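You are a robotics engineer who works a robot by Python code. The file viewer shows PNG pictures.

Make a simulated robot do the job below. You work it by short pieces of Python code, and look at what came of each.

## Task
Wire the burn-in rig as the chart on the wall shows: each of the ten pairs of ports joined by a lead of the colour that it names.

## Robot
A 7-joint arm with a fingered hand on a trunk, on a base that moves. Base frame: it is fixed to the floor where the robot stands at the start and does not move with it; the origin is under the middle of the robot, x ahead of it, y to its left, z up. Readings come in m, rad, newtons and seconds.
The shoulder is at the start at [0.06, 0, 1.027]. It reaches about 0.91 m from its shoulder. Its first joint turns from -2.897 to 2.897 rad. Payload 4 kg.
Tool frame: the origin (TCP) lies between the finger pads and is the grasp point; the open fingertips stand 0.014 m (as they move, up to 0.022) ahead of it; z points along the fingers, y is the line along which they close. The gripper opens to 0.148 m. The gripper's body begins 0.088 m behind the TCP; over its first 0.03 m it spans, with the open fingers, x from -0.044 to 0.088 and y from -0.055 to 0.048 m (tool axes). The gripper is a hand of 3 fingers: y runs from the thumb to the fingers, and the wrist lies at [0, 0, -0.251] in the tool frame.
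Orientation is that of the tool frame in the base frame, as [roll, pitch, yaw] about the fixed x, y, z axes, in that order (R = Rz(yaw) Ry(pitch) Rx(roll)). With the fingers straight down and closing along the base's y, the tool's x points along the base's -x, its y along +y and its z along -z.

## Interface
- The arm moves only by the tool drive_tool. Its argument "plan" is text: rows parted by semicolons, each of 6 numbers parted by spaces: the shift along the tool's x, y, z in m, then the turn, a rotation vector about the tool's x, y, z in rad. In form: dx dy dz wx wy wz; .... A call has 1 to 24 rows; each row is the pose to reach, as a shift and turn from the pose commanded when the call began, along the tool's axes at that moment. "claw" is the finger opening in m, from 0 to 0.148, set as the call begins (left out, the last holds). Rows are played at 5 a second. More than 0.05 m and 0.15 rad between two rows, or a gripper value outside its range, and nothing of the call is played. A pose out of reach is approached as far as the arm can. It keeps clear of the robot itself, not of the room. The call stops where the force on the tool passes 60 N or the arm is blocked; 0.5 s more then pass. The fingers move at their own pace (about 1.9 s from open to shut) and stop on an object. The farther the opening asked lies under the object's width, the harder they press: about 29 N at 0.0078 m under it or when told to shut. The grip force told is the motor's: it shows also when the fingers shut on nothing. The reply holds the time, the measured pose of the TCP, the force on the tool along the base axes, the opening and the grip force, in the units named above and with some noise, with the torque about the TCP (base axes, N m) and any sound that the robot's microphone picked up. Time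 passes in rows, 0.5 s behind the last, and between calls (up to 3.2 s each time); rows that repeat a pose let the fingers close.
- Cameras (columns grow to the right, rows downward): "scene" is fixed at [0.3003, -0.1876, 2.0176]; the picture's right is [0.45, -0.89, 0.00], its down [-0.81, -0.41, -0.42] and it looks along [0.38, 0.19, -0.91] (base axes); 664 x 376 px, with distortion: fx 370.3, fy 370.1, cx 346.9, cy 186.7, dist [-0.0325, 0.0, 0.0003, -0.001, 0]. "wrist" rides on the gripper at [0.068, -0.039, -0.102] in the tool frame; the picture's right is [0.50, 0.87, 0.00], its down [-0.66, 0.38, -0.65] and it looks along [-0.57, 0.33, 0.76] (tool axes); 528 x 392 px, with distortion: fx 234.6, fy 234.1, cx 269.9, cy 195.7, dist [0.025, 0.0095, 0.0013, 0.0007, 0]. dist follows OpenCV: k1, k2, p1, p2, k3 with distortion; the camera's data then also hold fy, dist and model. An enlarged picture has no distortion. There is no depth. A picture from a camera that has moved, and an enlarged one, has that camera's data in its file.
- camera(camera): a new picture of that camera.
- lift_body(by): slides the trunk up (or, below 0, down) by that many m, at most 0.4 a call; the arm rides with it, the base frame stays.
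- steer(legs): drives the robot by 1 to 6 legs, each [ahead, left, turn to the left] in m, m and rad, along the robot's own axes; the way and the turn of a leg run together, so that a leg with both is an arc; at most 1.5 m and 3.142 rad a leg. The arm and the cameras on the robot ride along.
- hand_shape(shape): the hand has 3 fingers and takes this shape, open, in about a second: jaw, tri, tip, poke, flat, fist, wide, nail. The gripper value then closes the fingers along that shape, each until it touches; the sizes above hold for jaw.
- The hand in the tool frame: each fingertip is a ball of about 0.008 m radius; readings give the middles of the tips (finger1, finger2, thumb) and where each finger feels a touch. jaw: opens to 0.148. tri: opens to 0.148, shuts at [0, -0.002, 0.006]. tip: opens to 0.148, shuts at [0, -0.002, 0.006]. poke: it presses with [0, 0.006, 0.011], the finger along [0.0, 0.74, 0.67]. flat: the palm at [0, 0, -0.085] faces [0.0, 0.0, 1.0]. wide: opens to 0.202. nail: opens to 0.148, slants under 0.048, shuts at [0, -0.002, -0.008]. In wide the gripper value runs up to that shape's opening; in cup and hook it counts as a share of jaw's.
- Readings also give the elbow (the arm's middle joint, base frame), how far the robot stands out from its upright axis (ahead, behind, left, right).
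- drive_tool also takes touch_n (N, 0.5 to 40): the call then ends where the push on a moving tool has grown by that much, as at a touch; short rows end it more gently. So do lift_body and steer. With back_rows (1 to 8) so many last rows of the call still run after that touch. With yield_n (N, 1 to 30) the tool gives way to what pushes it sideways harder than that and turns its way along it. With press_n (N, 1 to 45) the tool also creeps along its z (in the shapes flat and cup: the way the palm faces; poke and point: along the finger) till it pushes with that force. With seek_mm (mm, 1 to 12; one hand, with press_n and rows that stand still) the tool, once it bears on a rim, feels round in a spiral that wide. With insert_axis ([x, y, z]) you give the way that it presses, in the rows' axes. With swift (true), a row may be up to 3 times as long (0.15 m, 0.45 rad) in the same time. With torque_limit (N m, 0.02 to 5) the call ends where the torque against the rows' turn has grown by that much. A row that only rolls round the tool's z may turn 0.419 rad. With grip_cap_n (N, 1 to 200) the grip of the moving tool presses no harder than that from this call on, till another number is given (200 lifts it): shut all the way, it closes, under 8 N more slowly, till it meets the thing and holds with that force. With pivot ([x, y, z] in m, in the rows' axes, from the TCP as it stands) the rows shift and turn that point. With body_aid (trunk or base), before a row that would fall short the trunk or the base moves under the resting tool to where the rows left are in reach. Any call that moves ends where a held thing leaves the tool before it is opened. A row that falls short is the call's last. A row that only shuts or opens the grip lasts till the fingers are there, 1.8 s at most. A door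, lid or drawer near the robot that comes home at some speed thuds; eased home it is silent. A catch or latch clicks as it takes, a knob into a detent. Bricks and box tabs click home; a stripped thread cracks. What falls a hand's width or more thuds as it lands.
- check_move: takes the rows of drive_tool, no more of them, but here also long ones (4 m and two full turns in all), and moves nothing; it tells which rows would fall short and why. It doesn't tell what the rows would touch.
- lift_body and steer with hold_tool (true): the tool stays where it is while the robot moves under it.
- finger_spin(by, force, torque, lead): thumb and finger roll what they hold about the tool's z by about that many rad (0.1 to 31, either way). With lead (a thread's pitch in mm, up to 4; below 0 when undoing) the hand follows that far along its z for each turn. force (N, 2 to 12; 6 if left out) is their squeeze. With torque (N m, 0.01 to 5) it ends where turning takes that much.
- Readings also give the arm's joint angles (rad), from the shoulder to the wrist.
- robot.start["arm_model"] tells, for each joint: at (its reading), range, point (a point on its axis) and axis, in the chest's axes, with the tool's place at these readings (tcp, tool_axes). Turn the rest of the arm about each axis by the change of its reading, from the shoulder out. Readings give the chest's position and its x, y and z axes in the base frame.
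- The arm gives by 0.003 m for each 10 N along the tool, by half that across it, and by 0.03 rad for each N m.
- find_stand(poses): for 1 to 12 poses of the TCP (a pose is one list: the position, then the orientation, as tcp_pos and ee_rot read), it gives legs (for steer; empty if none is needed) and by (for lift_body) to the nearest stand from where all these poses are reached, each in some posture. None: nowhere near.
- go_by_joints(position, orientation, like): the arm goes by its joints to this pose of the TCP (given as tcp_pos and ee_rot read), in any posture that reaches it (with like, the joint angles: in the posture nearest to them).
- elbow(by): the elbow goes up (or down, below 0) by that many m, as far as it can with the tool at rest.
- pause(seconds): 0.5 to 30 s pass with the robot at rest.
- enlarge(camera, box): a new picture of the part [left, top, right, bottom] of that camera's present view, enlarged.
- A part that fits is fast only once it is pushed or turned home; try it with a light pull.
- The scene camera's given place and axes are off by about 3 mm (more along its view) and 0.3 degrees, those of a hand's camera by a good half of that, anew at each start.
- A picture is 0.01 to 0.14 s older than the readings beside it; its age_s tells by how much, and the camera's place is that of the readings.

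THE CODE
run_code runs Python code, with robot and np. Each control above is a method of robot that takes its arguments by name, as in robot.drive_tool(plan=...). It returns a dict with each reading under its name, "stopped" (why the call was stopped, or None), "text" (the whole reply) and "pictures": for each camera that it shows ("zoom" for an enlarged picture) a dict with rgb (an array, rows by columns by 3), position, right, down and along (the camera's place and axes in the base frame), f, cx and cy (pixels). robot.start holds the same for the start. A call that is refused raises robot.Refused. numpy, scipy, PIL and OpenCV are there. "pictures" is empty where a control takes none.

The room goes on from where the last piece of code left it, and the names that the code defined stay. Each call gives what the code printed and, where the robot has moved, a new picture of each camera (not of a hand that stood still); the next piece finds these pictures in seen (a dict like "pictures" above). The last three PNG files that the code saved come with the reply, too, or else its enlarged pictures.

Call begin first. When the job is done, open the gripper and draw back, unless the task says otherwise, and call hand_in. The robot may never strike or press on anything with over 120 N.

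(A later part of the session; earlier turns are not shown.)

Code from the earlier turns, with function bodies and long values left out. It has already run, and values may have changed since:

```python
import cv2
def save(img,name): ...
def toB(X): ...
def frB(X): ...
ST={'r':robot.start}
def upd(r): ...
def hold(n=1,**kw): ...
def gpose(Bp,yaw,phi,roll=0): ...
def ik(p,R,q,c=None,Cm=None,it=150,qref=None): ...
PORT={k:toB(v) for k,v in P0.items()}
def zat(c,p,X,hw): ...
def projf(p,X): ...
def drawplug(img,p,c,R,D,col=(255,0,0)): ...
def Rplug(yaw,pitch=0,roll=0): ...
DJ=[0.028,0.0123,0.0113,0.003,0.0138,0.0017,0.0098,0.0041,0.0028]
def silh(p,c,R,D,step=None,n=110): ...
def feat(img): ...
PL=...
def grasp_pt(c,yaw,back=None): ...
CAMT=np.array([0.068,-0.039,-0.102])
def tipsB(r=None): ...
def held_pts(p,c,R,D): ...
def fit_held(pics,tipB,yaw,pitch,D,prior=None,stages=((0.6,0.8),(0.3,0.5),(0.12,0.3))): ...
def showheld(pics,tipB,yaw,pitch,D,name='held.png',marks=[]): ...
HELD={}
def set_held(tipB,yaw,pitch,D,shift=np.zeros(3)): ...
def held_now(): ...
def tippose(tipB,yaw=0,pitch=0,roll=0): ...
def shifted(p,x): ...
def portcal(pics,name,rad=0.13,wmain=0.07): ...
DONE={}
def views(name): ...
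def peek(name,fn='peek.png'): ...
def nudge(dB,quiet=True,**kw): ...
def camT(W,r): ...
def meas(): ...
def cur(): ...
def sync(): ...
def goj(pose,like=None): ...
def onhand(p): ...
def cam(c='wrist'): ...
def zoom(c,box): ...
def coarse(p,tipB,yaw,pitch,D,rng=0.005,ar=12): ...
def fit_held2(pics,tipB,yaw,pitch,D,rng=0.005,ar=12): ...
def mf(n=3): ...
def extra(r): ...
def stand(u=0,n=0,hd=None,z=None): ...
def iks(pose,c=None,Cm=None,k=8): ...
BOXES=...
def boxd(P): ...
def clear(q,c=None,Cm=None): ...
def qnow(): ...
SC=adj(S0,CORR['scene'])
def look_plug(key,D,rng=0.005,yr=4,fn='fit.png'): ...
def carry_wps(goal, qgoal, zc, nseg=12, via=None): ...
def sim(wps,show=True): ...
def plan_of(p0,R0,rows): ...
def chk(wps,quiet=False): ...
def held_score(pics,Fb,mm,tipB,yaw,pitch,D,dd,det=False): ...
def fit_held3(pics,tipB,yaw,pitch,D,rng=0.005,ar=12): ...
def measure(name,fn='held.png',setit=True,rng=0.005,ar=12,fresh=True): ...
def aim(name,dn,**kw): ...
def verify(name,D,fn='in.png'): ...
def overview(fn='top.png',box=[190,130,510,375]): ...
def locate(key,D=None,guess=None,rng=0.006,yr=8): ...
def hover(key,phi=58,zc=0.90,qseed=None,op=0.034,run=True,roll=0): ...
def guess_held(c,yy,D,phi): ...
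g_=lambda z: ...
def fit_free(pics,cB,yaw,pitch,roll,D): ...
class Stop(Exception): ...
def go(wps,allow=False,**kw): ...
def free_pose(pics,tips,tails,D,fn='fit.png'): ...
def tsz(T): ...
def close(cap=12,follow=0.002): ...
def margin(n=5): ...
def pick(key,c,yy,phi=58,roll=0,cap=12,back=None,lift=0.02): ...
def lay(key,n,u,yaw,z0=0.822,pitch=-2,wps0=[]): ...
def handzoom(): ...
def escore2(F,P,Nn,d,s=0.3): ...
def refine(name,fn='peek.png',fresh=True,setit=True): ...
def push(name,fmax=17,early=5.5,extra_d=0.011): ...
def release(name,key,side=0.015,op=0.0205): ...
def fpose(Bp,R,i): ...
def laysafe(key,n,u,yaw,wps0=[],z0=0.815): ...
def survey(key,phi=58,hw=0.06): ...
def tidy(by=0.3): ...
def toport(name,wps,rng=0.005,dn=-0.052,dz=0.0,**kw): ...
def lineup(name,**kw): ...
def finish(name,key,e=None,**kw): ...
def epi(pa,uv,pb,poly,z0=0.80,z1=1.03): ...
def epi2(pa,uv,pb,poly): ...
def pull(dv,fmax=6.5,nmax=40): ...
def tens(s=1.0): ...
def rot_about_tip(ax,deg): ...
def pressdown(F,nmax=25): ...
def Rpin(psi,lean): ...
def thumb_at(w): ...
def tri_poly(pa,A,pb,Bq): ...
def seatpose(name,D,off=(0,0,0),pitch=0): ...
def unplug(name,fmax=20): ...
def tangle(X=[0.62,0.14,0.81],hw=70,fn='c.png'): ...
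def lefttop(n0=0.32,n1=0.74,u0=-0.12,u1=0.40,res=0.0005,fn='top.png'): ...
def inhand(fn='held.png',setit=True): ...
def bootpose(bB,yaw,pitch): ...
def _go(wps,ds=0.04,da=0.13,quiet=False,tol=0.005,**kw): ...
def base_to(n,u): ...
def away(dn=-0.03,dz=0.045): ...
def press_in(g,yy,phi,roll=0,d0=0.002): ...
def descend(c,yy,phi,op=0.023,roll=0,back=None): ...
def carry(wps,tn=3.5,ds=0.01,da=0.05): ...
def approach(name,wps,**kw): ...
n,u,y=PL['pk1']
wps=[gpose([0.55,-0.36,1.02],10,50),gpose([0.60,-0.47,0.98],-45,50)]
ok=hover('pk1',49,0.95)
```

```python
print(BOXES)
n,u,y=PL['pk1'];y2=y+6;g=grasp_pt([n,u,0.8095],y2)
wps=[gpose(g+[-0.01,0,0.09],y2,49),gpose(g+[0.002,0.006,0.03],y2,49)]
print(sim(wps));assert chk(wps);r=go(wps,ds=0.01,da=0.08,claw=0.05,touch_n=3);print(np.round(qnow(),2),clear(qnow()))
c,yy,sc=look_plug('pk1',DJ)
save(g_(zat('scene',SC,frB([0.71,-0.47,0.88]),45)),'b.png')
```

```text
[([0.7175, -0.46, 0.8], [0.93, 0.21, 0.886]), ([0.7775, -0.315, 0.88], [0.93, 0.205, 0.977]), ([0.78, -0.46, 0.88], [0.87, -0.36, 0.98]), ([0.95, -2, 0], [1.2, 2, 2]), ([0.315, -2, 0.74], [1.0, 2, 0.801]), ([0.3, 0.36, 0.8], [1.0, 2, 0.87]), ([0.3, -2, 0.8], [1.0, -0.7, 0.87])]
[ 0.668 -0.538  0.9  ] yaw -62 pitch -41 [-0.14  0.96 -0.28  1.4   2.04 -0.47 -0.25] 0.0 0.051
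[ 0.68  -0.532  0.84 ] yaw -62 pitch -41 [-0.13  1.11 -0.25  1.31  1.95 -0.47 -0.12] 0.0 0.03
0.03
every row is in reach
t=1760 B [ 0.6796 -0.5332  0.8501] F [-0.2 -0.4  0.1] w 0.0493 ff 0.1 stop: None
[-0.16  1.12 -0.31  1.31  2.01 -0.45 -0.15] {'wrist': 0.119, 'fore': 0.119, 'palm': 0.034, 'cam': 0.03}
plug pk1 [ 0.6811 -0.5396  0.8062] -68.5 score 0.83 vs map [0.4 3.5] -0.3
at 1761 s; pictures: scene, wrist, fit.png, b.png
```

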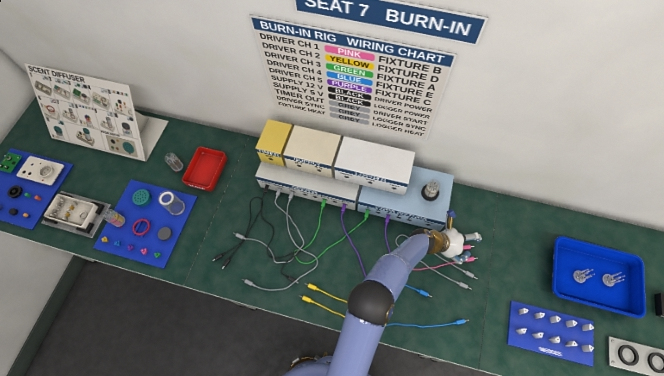

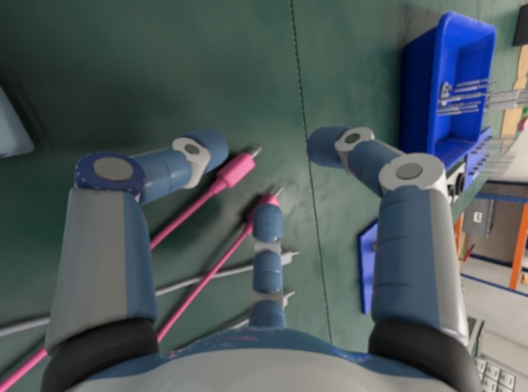

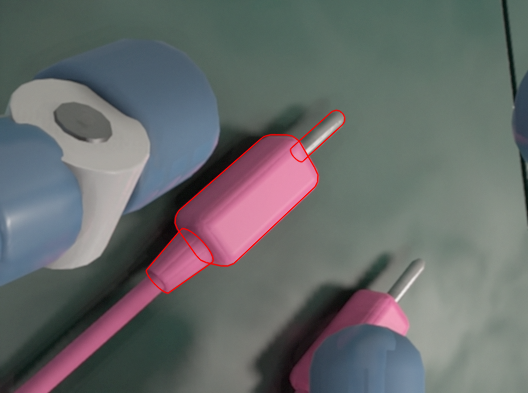

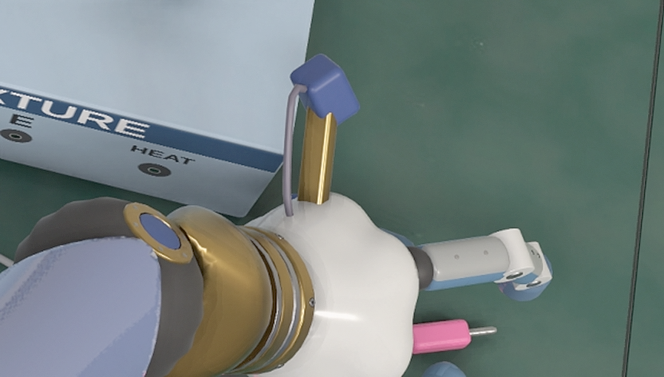

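```python
m=pick('pk1',c,yy+3,50,lift=0.012,cap=13);res=inhand()
```

```text
down at pinch z 0.8055 F [ 0.2 -0.2  6.7] w 0.0187 touch [None, None, [-13.8, -12.9, 15.3]] tips z [0.8303 0.8091 0.8101]
closed: w 0.0098 ff 13.0 F [0.8 0.1 5.6] tips [[5.5, -0.4, 4.1], [-5.1, 12.1, 4.5], [-6.0, -11.1, 5.2]] touch [[4.0, 1.0, 12.7], [-4.8, 7.4, 5.6], [-6.6, -5.6, 5.2]]
margin 2.9 mm top ahead 5.7 touch [[-0.6, -0.2, 8.8], [-5.3, 6.7, 5.0], [-6.1, -5.5, 5.0]] top tip [ 2.5 -0.6  4. ] w 0.0103 ff 9.3
(array([ 0.6924, -0.567 ,  0.8082]), np.float64(-64.8418629673785), np.float64(-6.677700833825572), array([0.42, 0.54, 0.45, 0.54], dtype=float32))
held: tip(t,s,z) [ 8.6949  1.0219 37.9585] ax [ 0.5493 -0.0111  0.8355] phi 56.7
tips above plug axis [13.5  6.2  5.8] behind the pin tip [-31.8 -35.9 -35.2]
at 1779 s; pictures: scene, wrist, held.png
```

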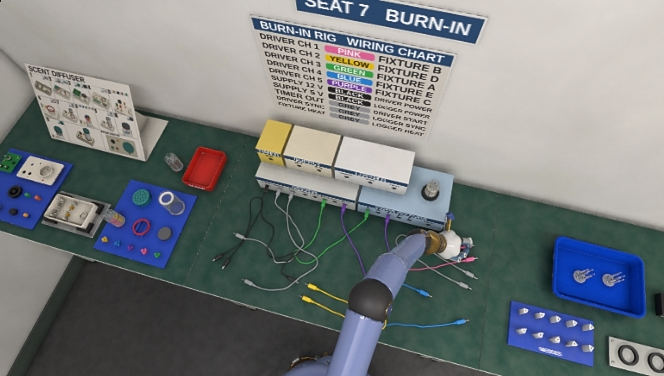

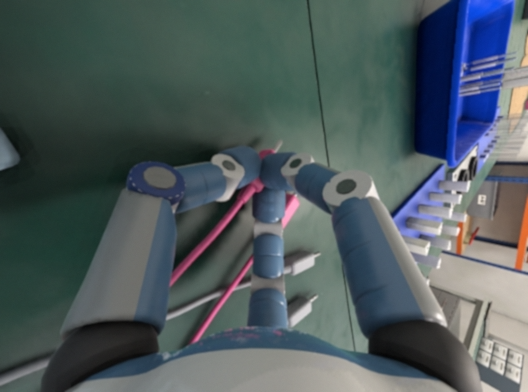

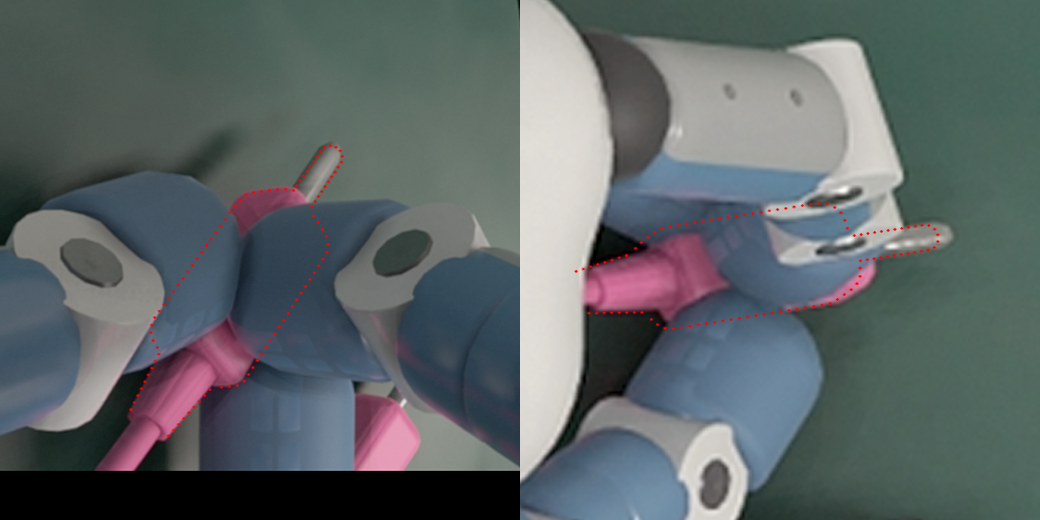

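```python
wps=[tippose([0.675,-0.565,0.86],-62,-6),tippose([0.63,-0.50,0.93],-40,-6),tippose([0.60,-0.38,0.96],-15,-5),tippose([0.62,-0.25,0.93],0,-2),tippose([0.645,-0.225,0.89],0,0)]
print(sim(wps));r=carry(wps,ds=0.012);m=margin(2);tidy();z=tangle([0.6,-0.38,0.81],65)
```

```text
[ 0.659 -0.533  0.867] yaw -62 pitch -6 [-0.19  1.02 -0.33  1.44  1.88 -0.44 -0.02] 0.0 0.051
[ 0.604 -0.476  0.937] yaw -40 pitch -6 [-0.15  0.62 -0.26  1.97  0.77 -0.33  0.7 ] 0.0 0.157
[ 0.566 -0.369  0.966] yaw -15 pitch -5 [ 0.13  0.38  0.11  2.28  0.12 -0.43  0.92] 0.0 0.194
[ 0.584 -0.249  0.934] yaw 0 pitch -2 [ 0.01  0.5   0.21  2.31  0.06 -0.62  0.9 ] 0.0 0.157
[ 0.609 -0.224  0.893] yaw 0 pitch 0 [-0.08  0.68  0.19  2.22  0.13 -0.75  0.87] 0.0 0.113
0.051
every row is in reach
t=1798 B [ 0.6072 -0.2234  0.9043] F [-1.2 -0.3 -0.1] w 0.0104 ff 9.4 stop: None
margin 1.8 mm top ahead 3.5 touch [[-2.5, 0.1, 6.8], [-5.4, 6.7, 4.9], [-6.5, -5.5, 4.9]] top tip [ 2.5 -0.6  4. ] w 0.0104 ff 9.1
elbow [ 0.284 -0.262  1.341] [-0.08  0.68  0.19  2.22  0.12 -0.75  0.88] None ['out of reach, approached as far as the arm can: row 1'] tcp-cmd [-1.2  0.1  0.4]
at 1800 s; pictures: scene, wrist, c.png
```

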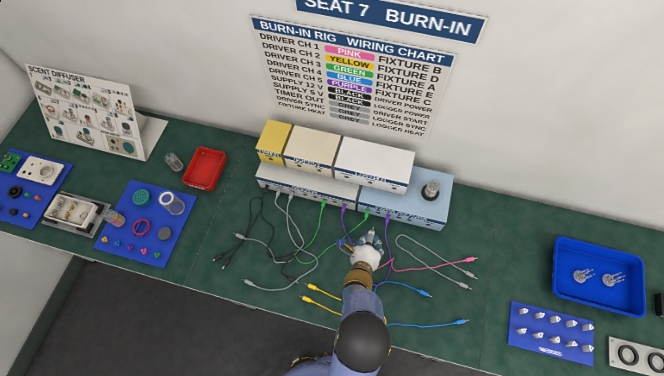

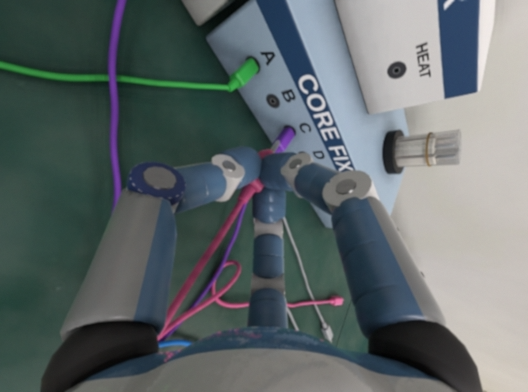

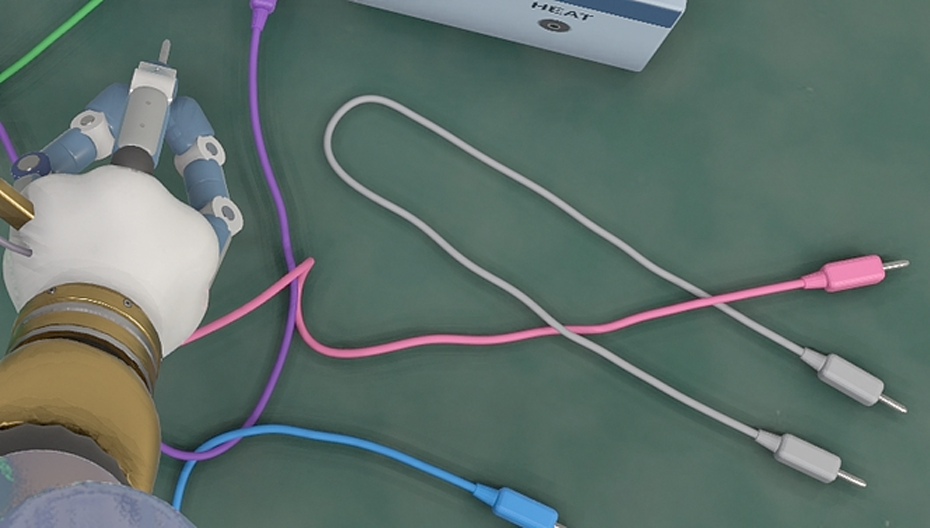

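```python
e=approach('B',[tippose([0.655,-0.226,0.86],0,0)]);f,r=mf(3);print(f,tsz(r.get('touch')))
```

```text
every row is in reach
t=1801 B [ 0.617  -0.2256  0.8739] F [0.1 0.6 0.3] w 0.0104 ff 8.6 stop: None
least clearance 0.058
every row is in reach
t=1802 B [ 0.6275 -0.2263  0.8485] F [-0.2  0.4  0.1] w 0.0104 ff 8.8 stop: None
margin 2.6 mm top ahead 3.3 touch [[-2.3, 0.3, 6.7], [-5.5, 6.7, 5.2], [-7.1, -5.4, 5.6]] top tip [ 2.5 -0.6  4. ] w 0.0104 ff 8.9
[-0.08  0.86  0.18  2.1   0.09 -0.81  0.87]
wrist shift [ 0.44  0.05 -0.2 ] ['B', 'D', 'LHEAT'] scene shift [-0.49  0.45  0.52] ['B', 'D', 'E']
tip-port mm [-52.2    1.36  -1.27] yaw 4.4 pitch 1.5 [0.54 0.52 0.61 0.23] moved in hand [-0.64  1.32 -1.07]
held: tip(t,s,z) [ 7.4429 -0.2872 37.9941] ax [ 0.5688 -0.0881  0.8178] phi 55.2
wrist shift [ 0.46 -0.77  0.43] ['B', 'LHEAT'] scene shift [-0.48  0.53  0.45] ['B', 'D', 'E', 'LHEAT']
refine: along ray -1.0, change [-0.05  0.23  0.33] tip-port [-5.04 -0.59  0.96] yaw -0.6 pitch -0.2 [0.45 0.57 0.12 0.51 0.38 0.14]
held: tip(t,s,z) [ 7.6686 -0.5099 37.7482] ax [ 0.5659 -0.078   0.8208] phi 55.4
wrist shift [-0.28 -1.22  0.52] ['B', 'LHEAT'] scene shift [-0.48  0.54  0.46] ['B', 'D', 'E', 'LHEAT']
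refine: along ray -0.0, change [0.18 0.01 0.04] tip-port [-5.59 -0.67  0.51] yaw -0.7 pitch -0.7 [0.44 0.59 0.13 0.52 0.38 0.15]
held: tip(t,s,z) [ 7.8049 -0.5374 37.8734] ax [ 0.5586 -0.0753  0.826 ] phi 55.9
wrist shift [-0.04 -1.38  0.35] ['B', 'LHEAT'] scene shift [-0.48  0.54  0.46] ['B', 'D', 'E', 'LHEAT']
tip-port mm [-5.35 -0.43  0.03] yaw -0.7 pitch -0.7
[-0.0053 -0.0004  0.    ]
[ 0.0587 -0.0126 -0.19  ] [[-1.7, 0.1, 7.7], [-5.7, 6.7, 5.7], [-6.6, -6.1, 4.9]]
at 1811 s; pictures: scene, wrist, held.png, peek.png
```

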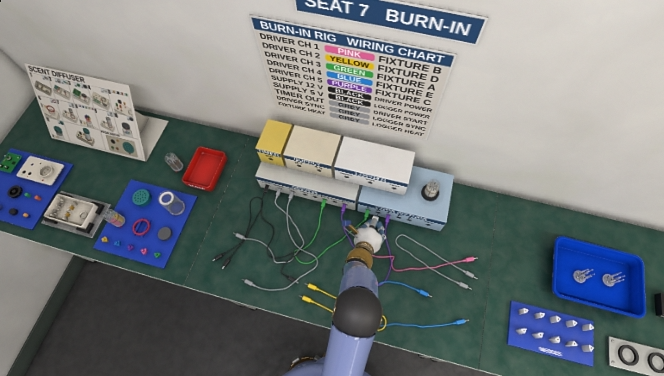

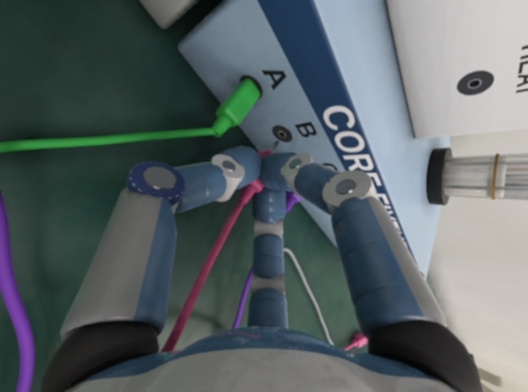

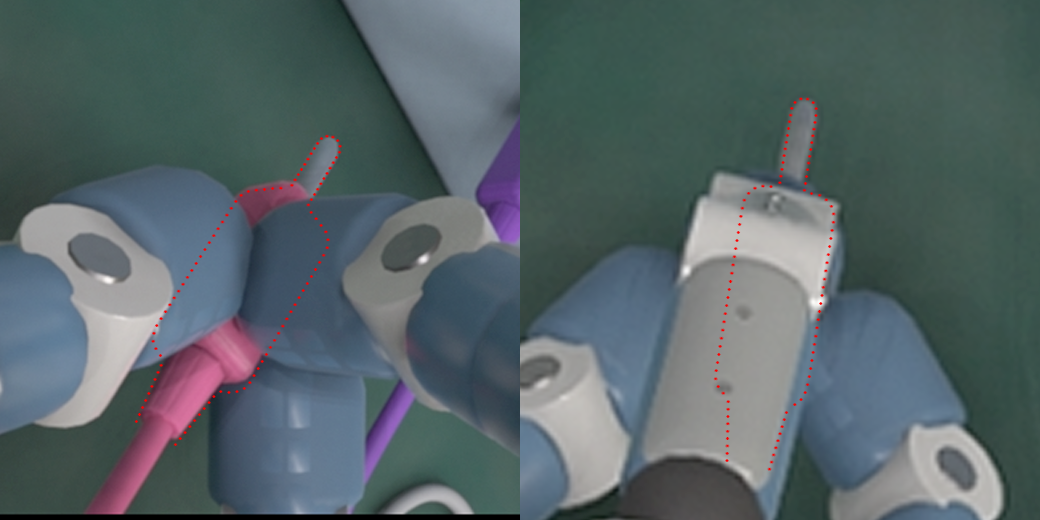

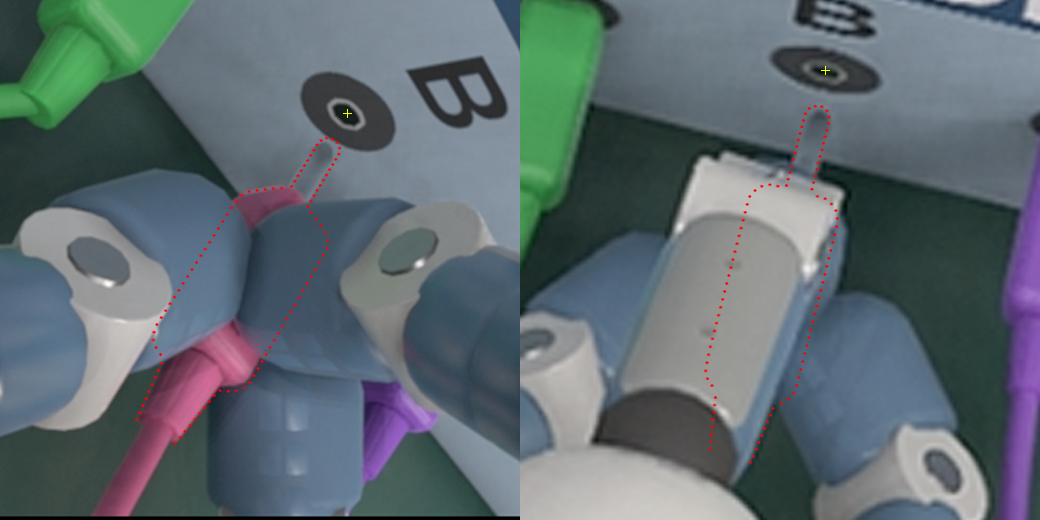

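```python
hold(1,grip_cap_n=15);ok=finish('B','pk1',e);print(DONE)
```

```text
0.5:-0.1/-0.0/0.3(11) 2.0:-0.1/0.6/-0.1(10) 3.5:1.2/0.9/0.5(10) 5.0:2.5/0.2/1.4(15) 6.5:3.8/-0.3/1.3(15) 8.0:4.6/0.0/1.2(15) 9.5:6.8/0.0/2.1(15) 11.0:7.5/0.2/1.6(15) 12.5:8.4/-0.3/1.4(15) 14.0:12.3/-0.7/0.8(15) 15.5:14.5/-1.1/1.1(15) 17.0:14.5/-0.2/3.2(16) 18.5:14.7/-0.4/3.0(14) 20.0:17.3/-1.3/4.8(15)
NO SNAP ff 15.3 [[-3.5, 1.1, 8.8], [-6.5, 5.6, 3.7], [-7.2, -5.1, 5.5]]
wrist shift [ 0.22 -1.6   1.65] ['D', 'LHEAT'] scene shift [-0.06  0.1  -0.01] ['D', 'E', 'LHEAT', 'LSYNC']
tip-port mm [20.26 -0.65  1.34] yaw -0.7 pitch -0.7
{'DPOWER': 'k2a', 'CH3': 'gr1', 'A': 'gr2', 'START': 'g1b', 'DSYNC': 'g2a', 'C': 'pu1', 'CH5': 'pu2'}
at 1833 s; pictures: scene, wrist, peek.png
```

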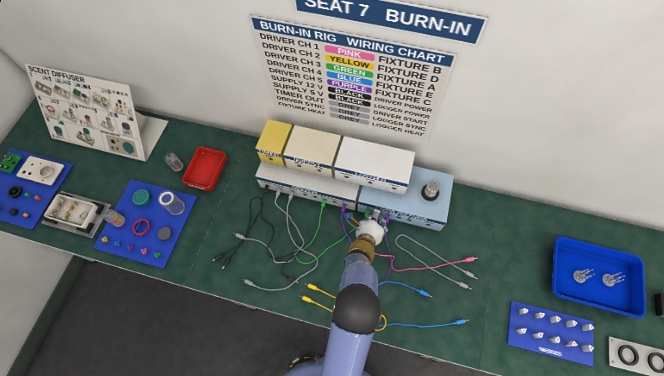

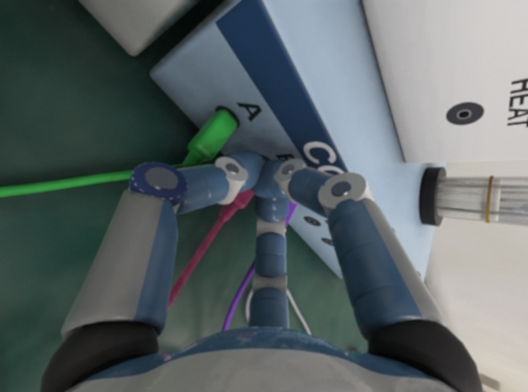

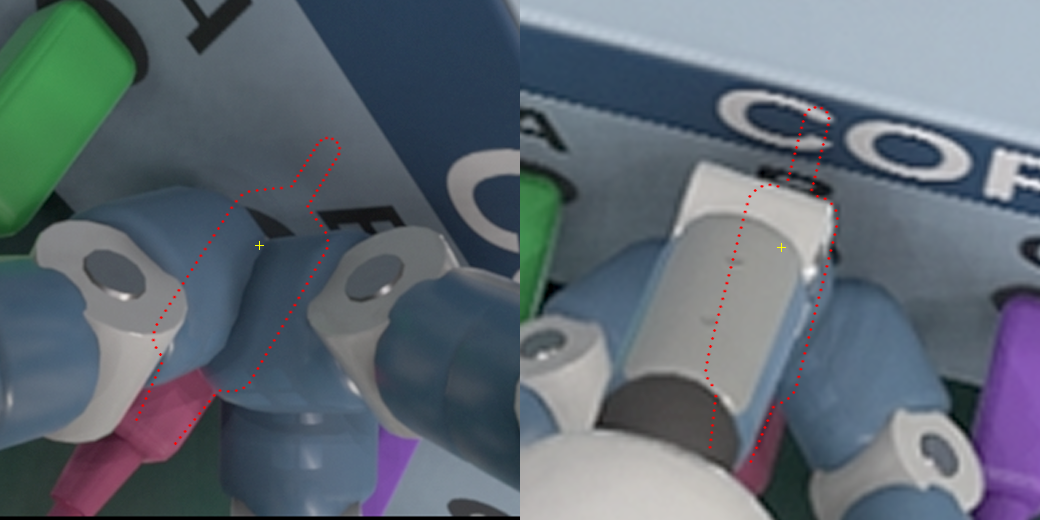

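```python
nudge([-0.003,0,0],ds=0.001,tol=0.02);f,r=mf(3);print(f,tsz(r.get('touch')),tsz(r['fingertips']))
def depthfit(name,D,which=0,fn='in.png',lo=0.0):
    r=upd(robot.pause(seconds=0.5));W=cam();zp=zat('wrist',W,frB(PORT[name]-[0.025,0,0]),70)
    xw,kw=portcal([W],name);zp=shifted(zp,xw);print('shift',np.round(toB(xw)*1e3,1),kw)
    F=cv2.GaussianBlur(feat(zp['rgb']),(0,0),1.0);out=[]
    for d in np.arange(lo,D[4]+0.002,0.0005):
      for du in np.arange(-0.003,0.0031,0.0005):
        R=Rplug(0,0);c=frB(PORT[name]+[d-D[4]-D[0]/2,du,0]);P,Nn,ID=silh(zp,c,R,D);m=(ID==2)|((ID==0)&((P-projf(zp,c))@(projf(zp,c+R[:,0]*0.01)-projf(zp,c))<0))
        out.append((escore2(F,P[m],Nn[m],2.0),d,du))
    s,d,du=max(out);print('depth %.1f du %.1f score %.2f'%(d*1e3,du*1e3,s))
    save(drawplug(g_(zp),zp,frB(PORT[name]+[d-D[4]-D[0]/2,du,0]),Rplug(0,0),D),fn);return d
depthfit('B',DJ)
```

```text
[ 0.8025 -0.1209  1.03  ] None [[4.9, 0.2, 4.5], [-3.1, 12.0, 4.0], [-4.0, -7.1, 5.6]]
shift [ 0.2 -1.3  0.6] ['D', 'LHEAT']
depth 6.5 du 2.0 score 0.72
at 1836 s; pictures: scene, wrist, in.png
```

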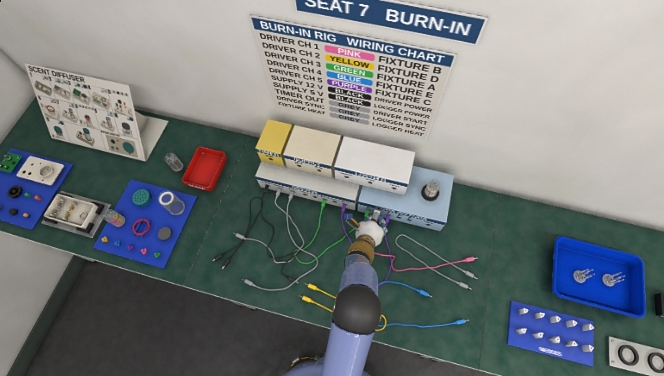

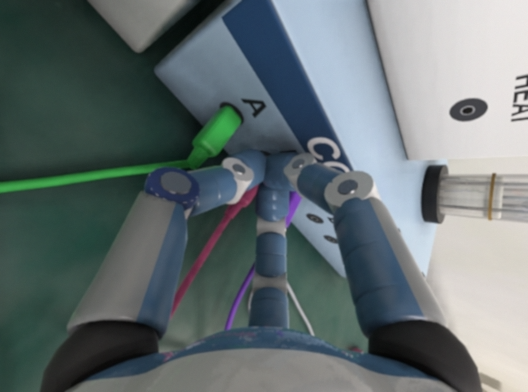

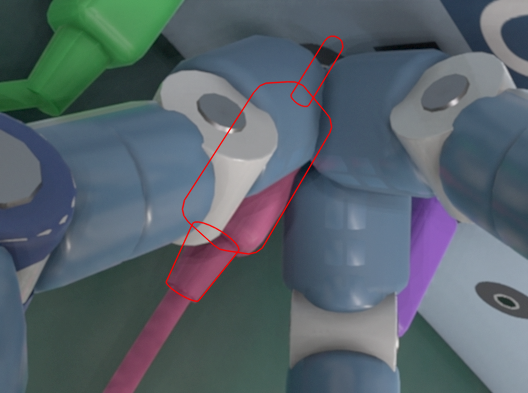

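```python
HELD.clear();r=nudge([-0.002,0,0.006],ds=0.002,tol=0.02);r=hold(2,claw=0.022);r=nudge([-0.012,0,0.010],ds=0.003);r=nudge([-0.025,0.015,0.022],ds=0.01,claw=0.04)
d=depthfit('B',DJ);save(g_(zat('scene',SC,frB(PORT['B']-[0.02,0,0]),40)),'b.png')
```

```text
shift [-0.8 -1.7  0.4] ['B', 'D', 'E', 'LHEAT']
depth 7.0 du -0.5 score 0.98
at 1842 s; pictures: scene, wrist, in.png, b.png
```

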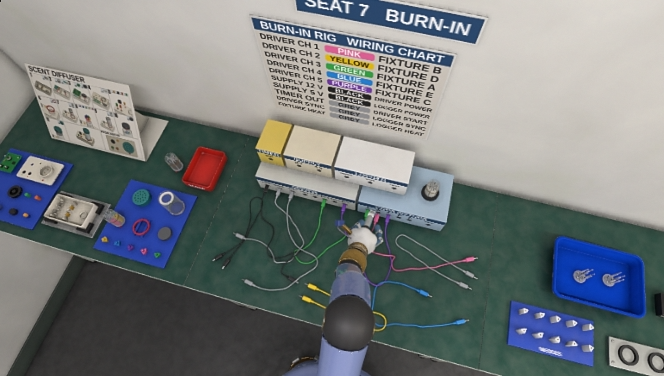

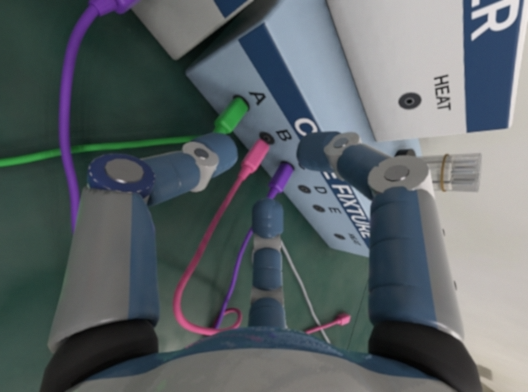

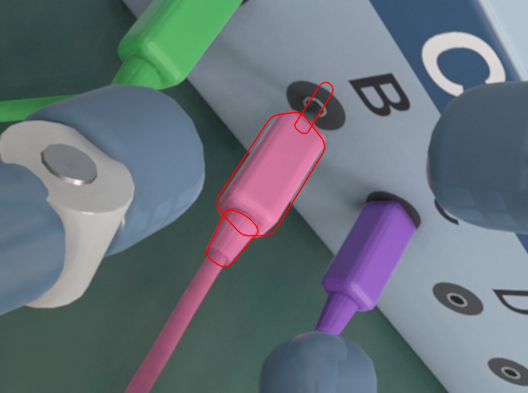

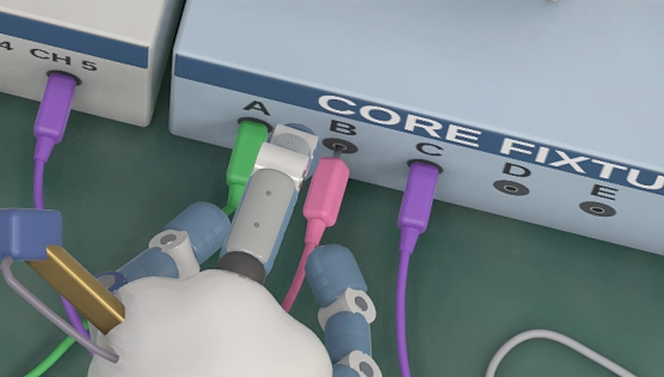

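```python
def regrip_in(name,D,d,xw,phi=54,back=0.0075,dz=0.0,cap=16):
    g=PORT[name]+[d-D[4]-D[0]/2-back,0,dz]-np.array(xw)
    r=go([gpose(g+[-0.01,0,0.03],0,phi),gpose(g+[-0.002,0,0.015],0,phi)],ds=0.008,claw=0.0215,quiet=True);hold(2)
    r=go(gpose(g,0,phi),ds=0.003,touch_n=3,quiet=True);f,r2=mf(2);print('down',r['stopped'],np.round(f,1),tsz(r2.get('touch')),np.round(tipsB()-PORT[name],4).tolist())
    r=close(cap,follow=0.0005)
    set_held(PORT[name]+[d,0,0],0,0,D,frB(np.array(xw)));ST['v']=(None,None,frB(np.array(xw)),None)
    return margin(3)
m=regrip_in('B',DJ,0.007,[-0.0002,-0.0014,0.0004]);print(mf(2)[0])
W=cam();save(g_(zat('wrist',W,frB(PORT['B']-[0.025,0,0]),80)),'a.png')
```

```text
down None [-0.1 -0.   1.6] None [[-0.0131, -0.0003, 0.0229], [-0.0303, -0.0175, 0.0005], [-0.0306, 0.0164, -0.0002]]
closed: w 0.0121 ff 16.1 F [0.8 0.2 3.2] tips [[3.3, -0.3, 3.3], [-5.8, 11.7, 5.3], [-5.8, -10.2, 4.1]] touch [[1.1, 1.8, 11.6], [-4.9, 6.7, 4.9], [-6.8, -6.1, 3.5]]
held: tip(t,s,z) [12.5033  0.     34.2644] ax [ 0.5878 -0.      0.809 ] phi 54.0
margin 1.3 mm top ahead 9.9 touch [[1.1, 2.1, 11.8], [-5.9, 6.5, 5.3], [-5.5, -6.1, 3.8]] top tip [ 3.3 -0.3  3.3] w 0.0121 ff 15.5
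[ 0.8178 -0.1446  3.63  ]
at 1852 s; pictures: scene, wrist, a.png
```

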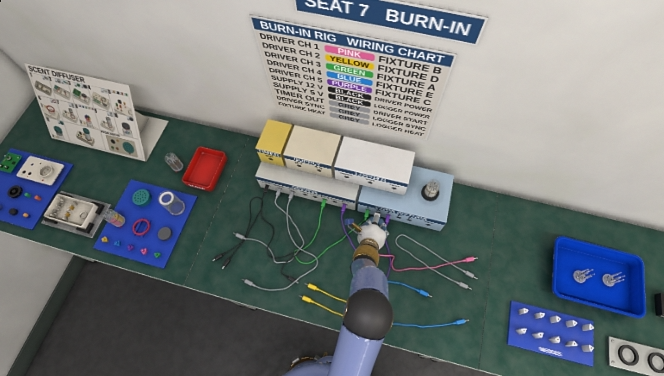

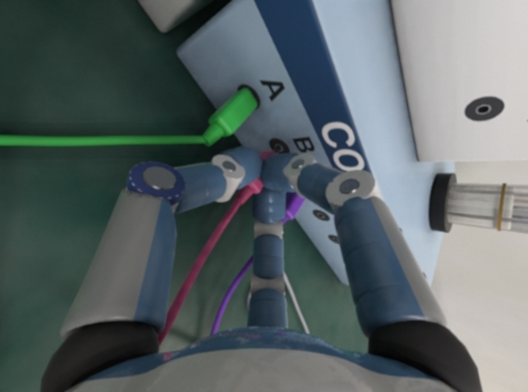

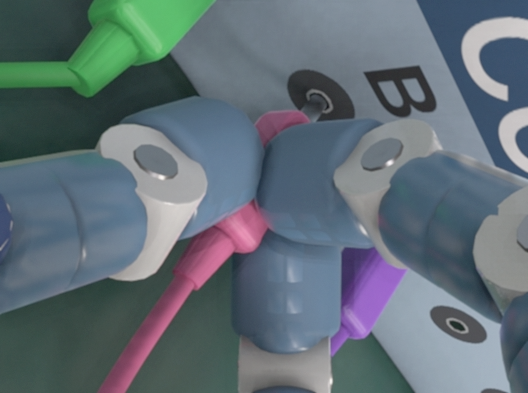

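```python
nudge([0,0,0.0008]);print(mf(2)[0]);m=margin(2);d=depthfit('B',DJ)
```

```text
[0.5162 0.4518 3.3   ]
margin 1.5 mm top ahead 10.3 touch [[1.3, 2.0, 12.0], [-6.1, 7.4, 4.8], [-5.9, -6.2, 4.3]] top tip [ 3.3 -0.3  3.3] w 0.0114 ff 16.4
shift [-0.4 -1.5  1.5] ['D', 'LHEAT']
depth 5.0 du 0.0 score 0.70
at 1854 s; pictures: scene, wrist, in.png
```

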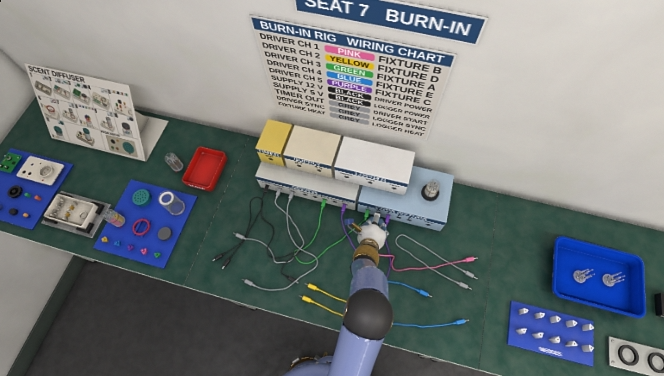

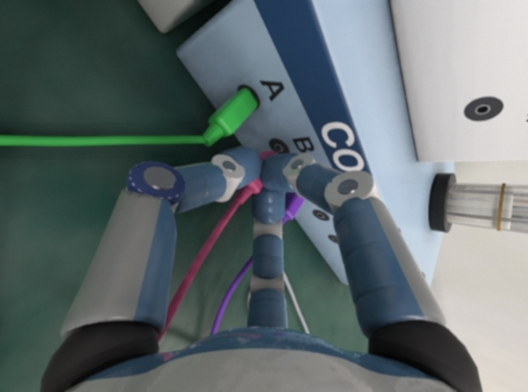

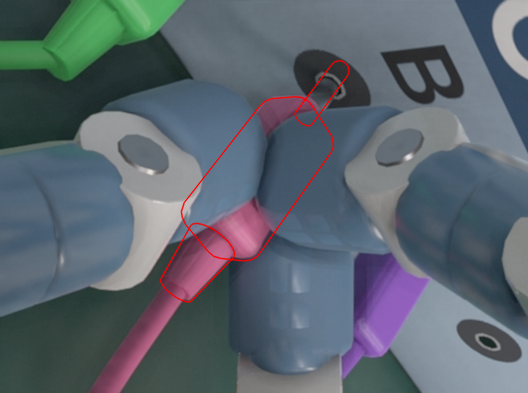

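```python
snap,f=push('B',extra_d=0.009)
if snap: release('B','pk1')
else: nudge([-0.002,0,0],ds=0.001,tol=0.02);print(mf(2)[0]);margin(2);depthfit('B',DJ)
```

```text
>> ['heard: snap']
8.5:1.8/0.4/4.3(16) 10.0:3.3/0.6/4.1(16) 11.5:5.3/-0.0/4.1(16) 13.0:6.2/-0.1/4.3(16) 14.5:8.3/0.7/5.2(16) 16.0:9.9/0.0/6.3(16) 17.5:11.5/-0.5/6.6(16) 19.0:8.7/-0.3/5.5(16)
SNAP ff 15.9 [[0.7, 1.6, 10.9], [-7.5, 6.9, 5.0], [-5.5, -5.9, 4.4]]
seat force [-9.  -0.5  5.8]
open [0.3 2.1 1.6] 0.018 [None, [-19.4, 36.2, -5.9], [-7.5, -5.6, 3.4]]
open [0.7 3.1 2.5] 0.0223 [None, [-20.7, 39.0, -5.3], None]
at 1877 s; pictures: scene, wrist, in.png
```

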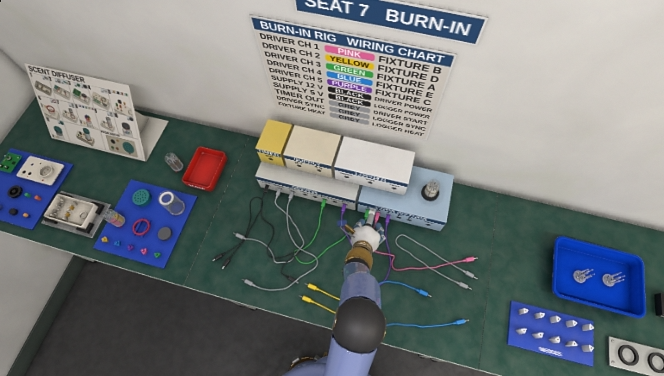

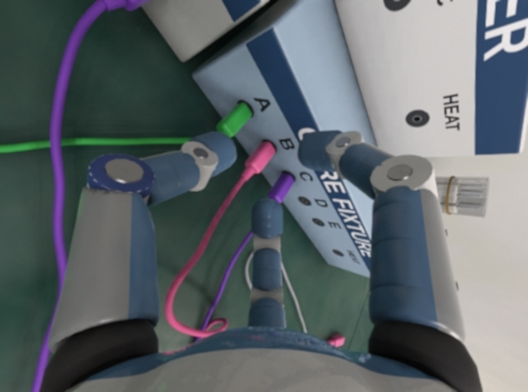

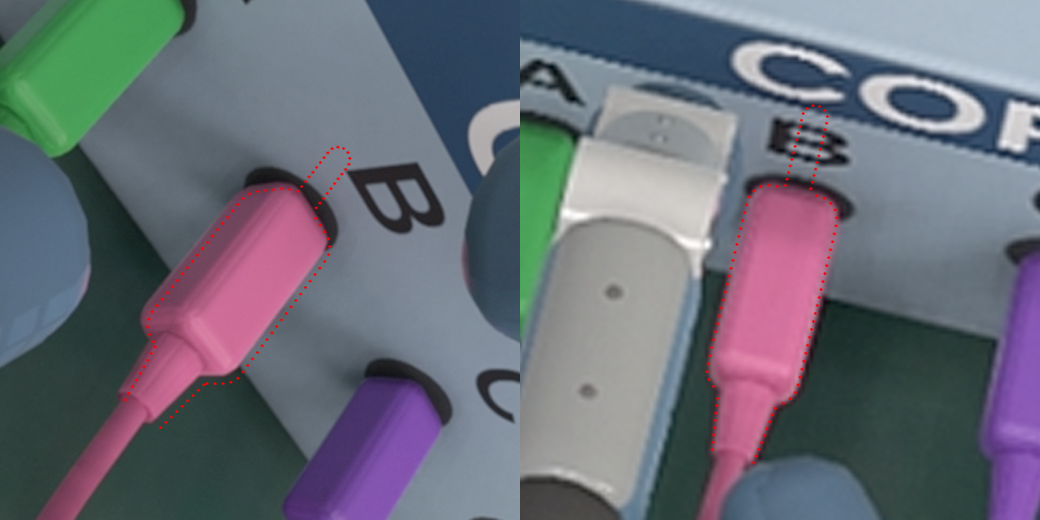

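```python
away()
for k in ('pk2','g3a','g3b'): locate(k)
z=tangle([0.58,-0.42,0.803],55,'c.png')
ok=hover('g3b',52,0.94,np.array([0.09,1.2,0.18,1.28,1.82,-1.2,0.31]))
if ok: tidy();c,yy,sc=look_plug('g3b',DJ)
```

```text
scene pk2 [ 0.6419 -0.5596  0.8062] -64.3 0.92
scene g3a [ 0.592  -0.5646  0.8062] -106.7 0.86
scene g3b [ 0.5514 -0.5497  0.8062] -101.0 0.83
q goal [ 0.14  1.05  0.23  1.35  1.88 -1.21  0.22] 9.228358193762124e-06 {'wrist': 0.095, 'fore': 0.095, 'palm': 0.037, 'cam': 0.066}
every row is in reach
least clearance 0.058
t=1887 B [ 0.5652 -0.5433  0.843 ] F [-0.3  0.7 -0.8] w 0.0335 ff 0.1 stop: None
[ 0.03  1.16  0.07  1.23  2.   -1.13  0.19]
elbow [ 0.361 -0.31   1.208] [ 0.03  1.16  0.06  1.24  2.   -1.13  0.19] None ['out of reach, approached as far as the arm can: row 1'] tcp-cmd [-1.6  0.3  1.7]
plug g3b [ 0.5542 -0.5472  0.8062] -101.1 score 0.71 vs map [2.8 2.5] -0.1
at 1888 s; pictures: scene, wrist, c.png, fit.png
```

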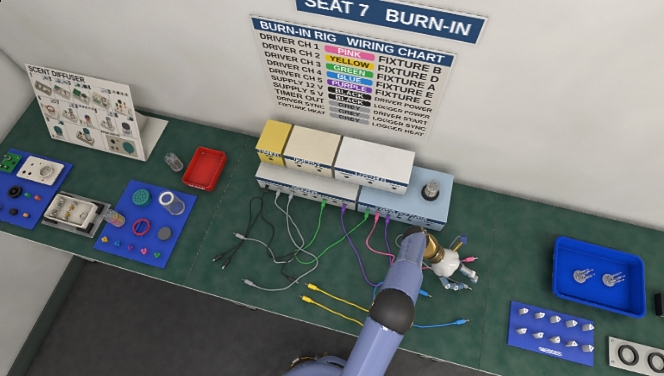

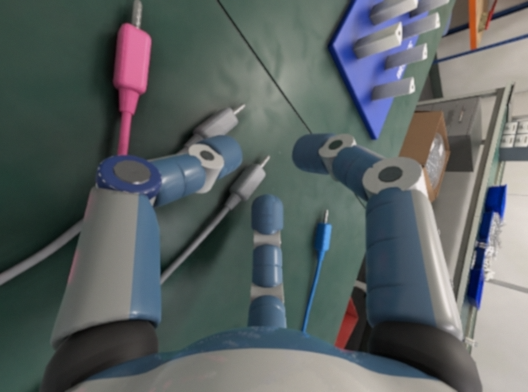

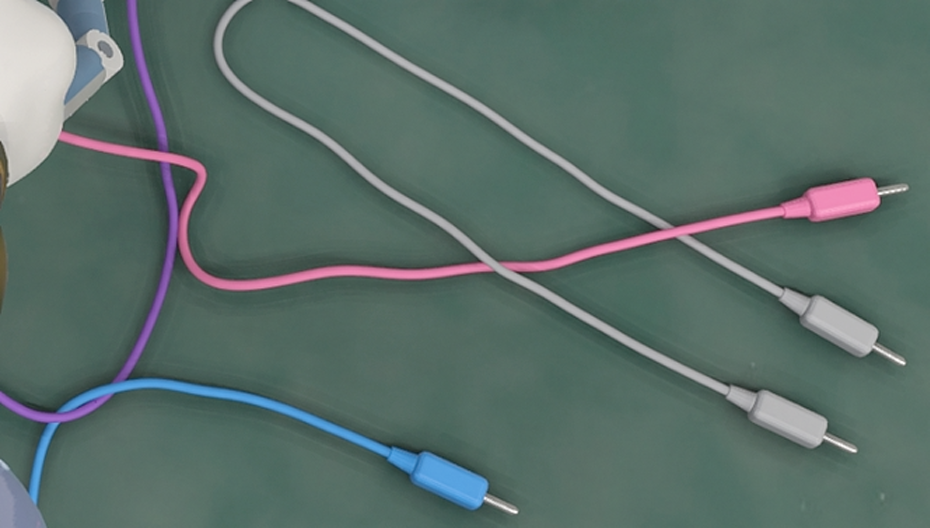

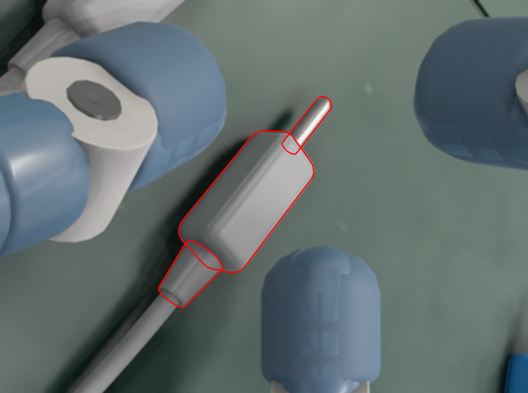

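```python
m=pick('g3b',c,yy,53,lift=0.012,cap=13);res=inhand()
```

```text
down at pinch z 0.8045 F [1.9 0.1 8.7] w 0.0192 touch [None, None, [-13.6, -13.3, 15.4]] tips z [0.8293 0.8091 0.8087]
closed: w 0.0104 ff 12.8 F [ 1.2 -0.6  7.2] tips [[5.2, 0.1, 5.1], [-4.9, 12.1, 5.6], [-6.1, -9.8, 4.4]] touch [[3.8, 0.4, 13.9], [-4.3, 6.5, 4.3], [-6.1, -6.2, 4.6]]
margin 3.3 mm top ahead 5.1 touch [[-0.8, 0.0, 8.1], [-5.2, 6.7, 5.0], [-6.9, -5.6, 4.9]] top tip [ 3.4 -1.5  3.4] w 0.0103 ff 8.5
(array([ 0.5484, -0.5748,  0.808 ]), np.float64(-100.54797280099808), np.float64(-7.097833038005614), array([0.61, 0.48, 0.6 , 0.49], dtype=float32))
held: tip(t,s,z) [ 6.7964  0.3929 37.2204] ax [ 0.4985 -0.0088  0.8668] phi 60.1
tips above plug axis [13.9  5.   4.3] behind the pin tip [-31.  -34.4 -34.6]
at 1906 s; pictures: scene, wrist, held.png
```

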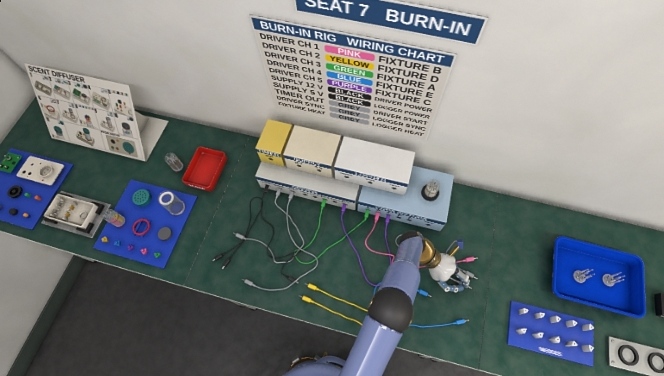

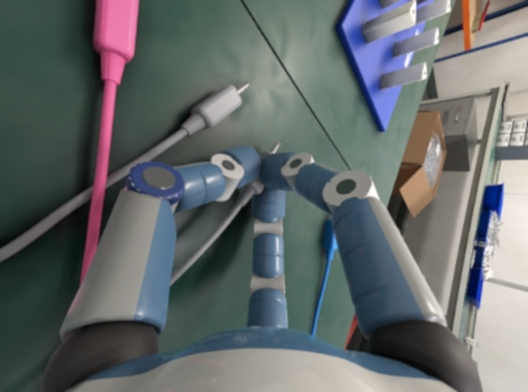

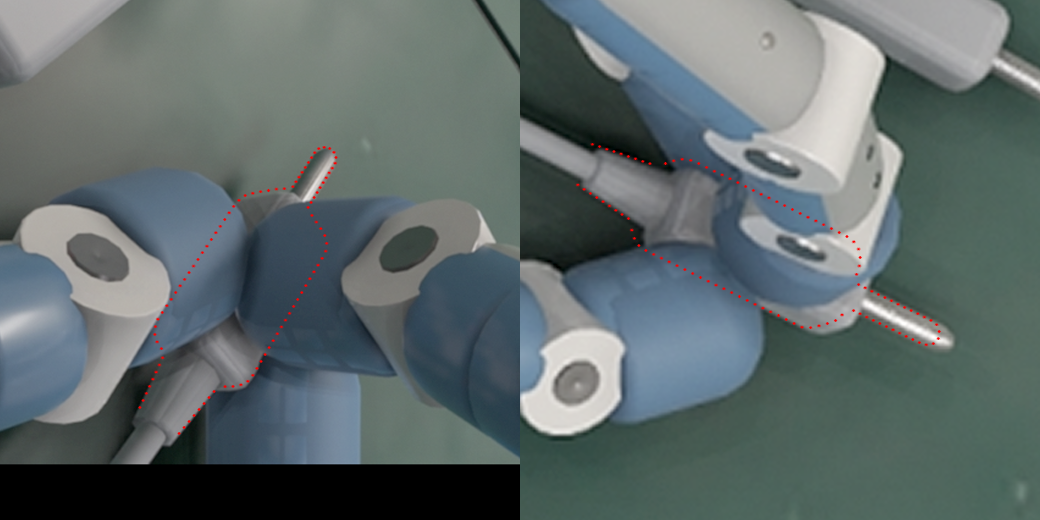

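```python
wps=[tippose([0.555,-0.565,0.86],-92,-7),tippose([0.59,-0.53,0.93],-55,-6),tippose([0.62,-0.46,0.95],-20,-5),tippose([0.645,-0.41,0.90],0,0),tippose([0.655,-0.402,0.865],0,0)]
print(sim(wps));r=carry(wps,ds=0.012);m=margin(2);tidy();z=tangle([0.6,-0.38,0.81],65)
```

```text
[ 0.557 -0.531  0.866] yaw -92 pitch -7 [ 0.01  0.99  0.06  1.49  1.87 -1.03  0.25] 0.0 0.092
[ 0.571 -0.501  0.936] yaw -55 pitch -6 [ 0.01  0.63 -0.02  1.98  1.17 -0.62  0.45] 0.0 0.16
[ 0.588 -0.448  0.955] yaw -20 pitch -5 [ 0.38  0.53  0.24  2.16  0.1  -0.49  0.85] 0.0 0.178
[ 0.61  -0.409  0.902] yaw 0 pitch -0 [ 0.59  0.77  0.39  2.1  -0.47 -0.65  0.93] 0.0 0.117
[ 0.62  -0.401  0.867] yaw 0 pitch -0 [ 0.52  0.87  0.34  2.05 -0.43 -0.71  0.9 ] 0.0 0.082
0.082
every row is in reach
t=1919 B [ 0.6168 -0.4017  0.8785] F [0.7 0.  0.4] w 0.0111 ff 8.9 stop: None
margin 2.2 mm top ahead 2.8 touch [[-2.3, -0.0, 6.1], [-5.4, 6.8, 5.4], [-5.8, -5.8, 4.1]] top tip [ 3.4 -1.5  3.4] w 0.0111 ff 9.3
elbow [ 0.267 -0.398  1.302] [ 0.46  0.85  0.27  2.06 -0.45 -0.74  0.96] None ['out of reach, approached as far as the arm can: row 1'] tcp-cmd [-2.5 -0.   1.1]
at 1921 s; pictures: scene, wrist, c.png
```

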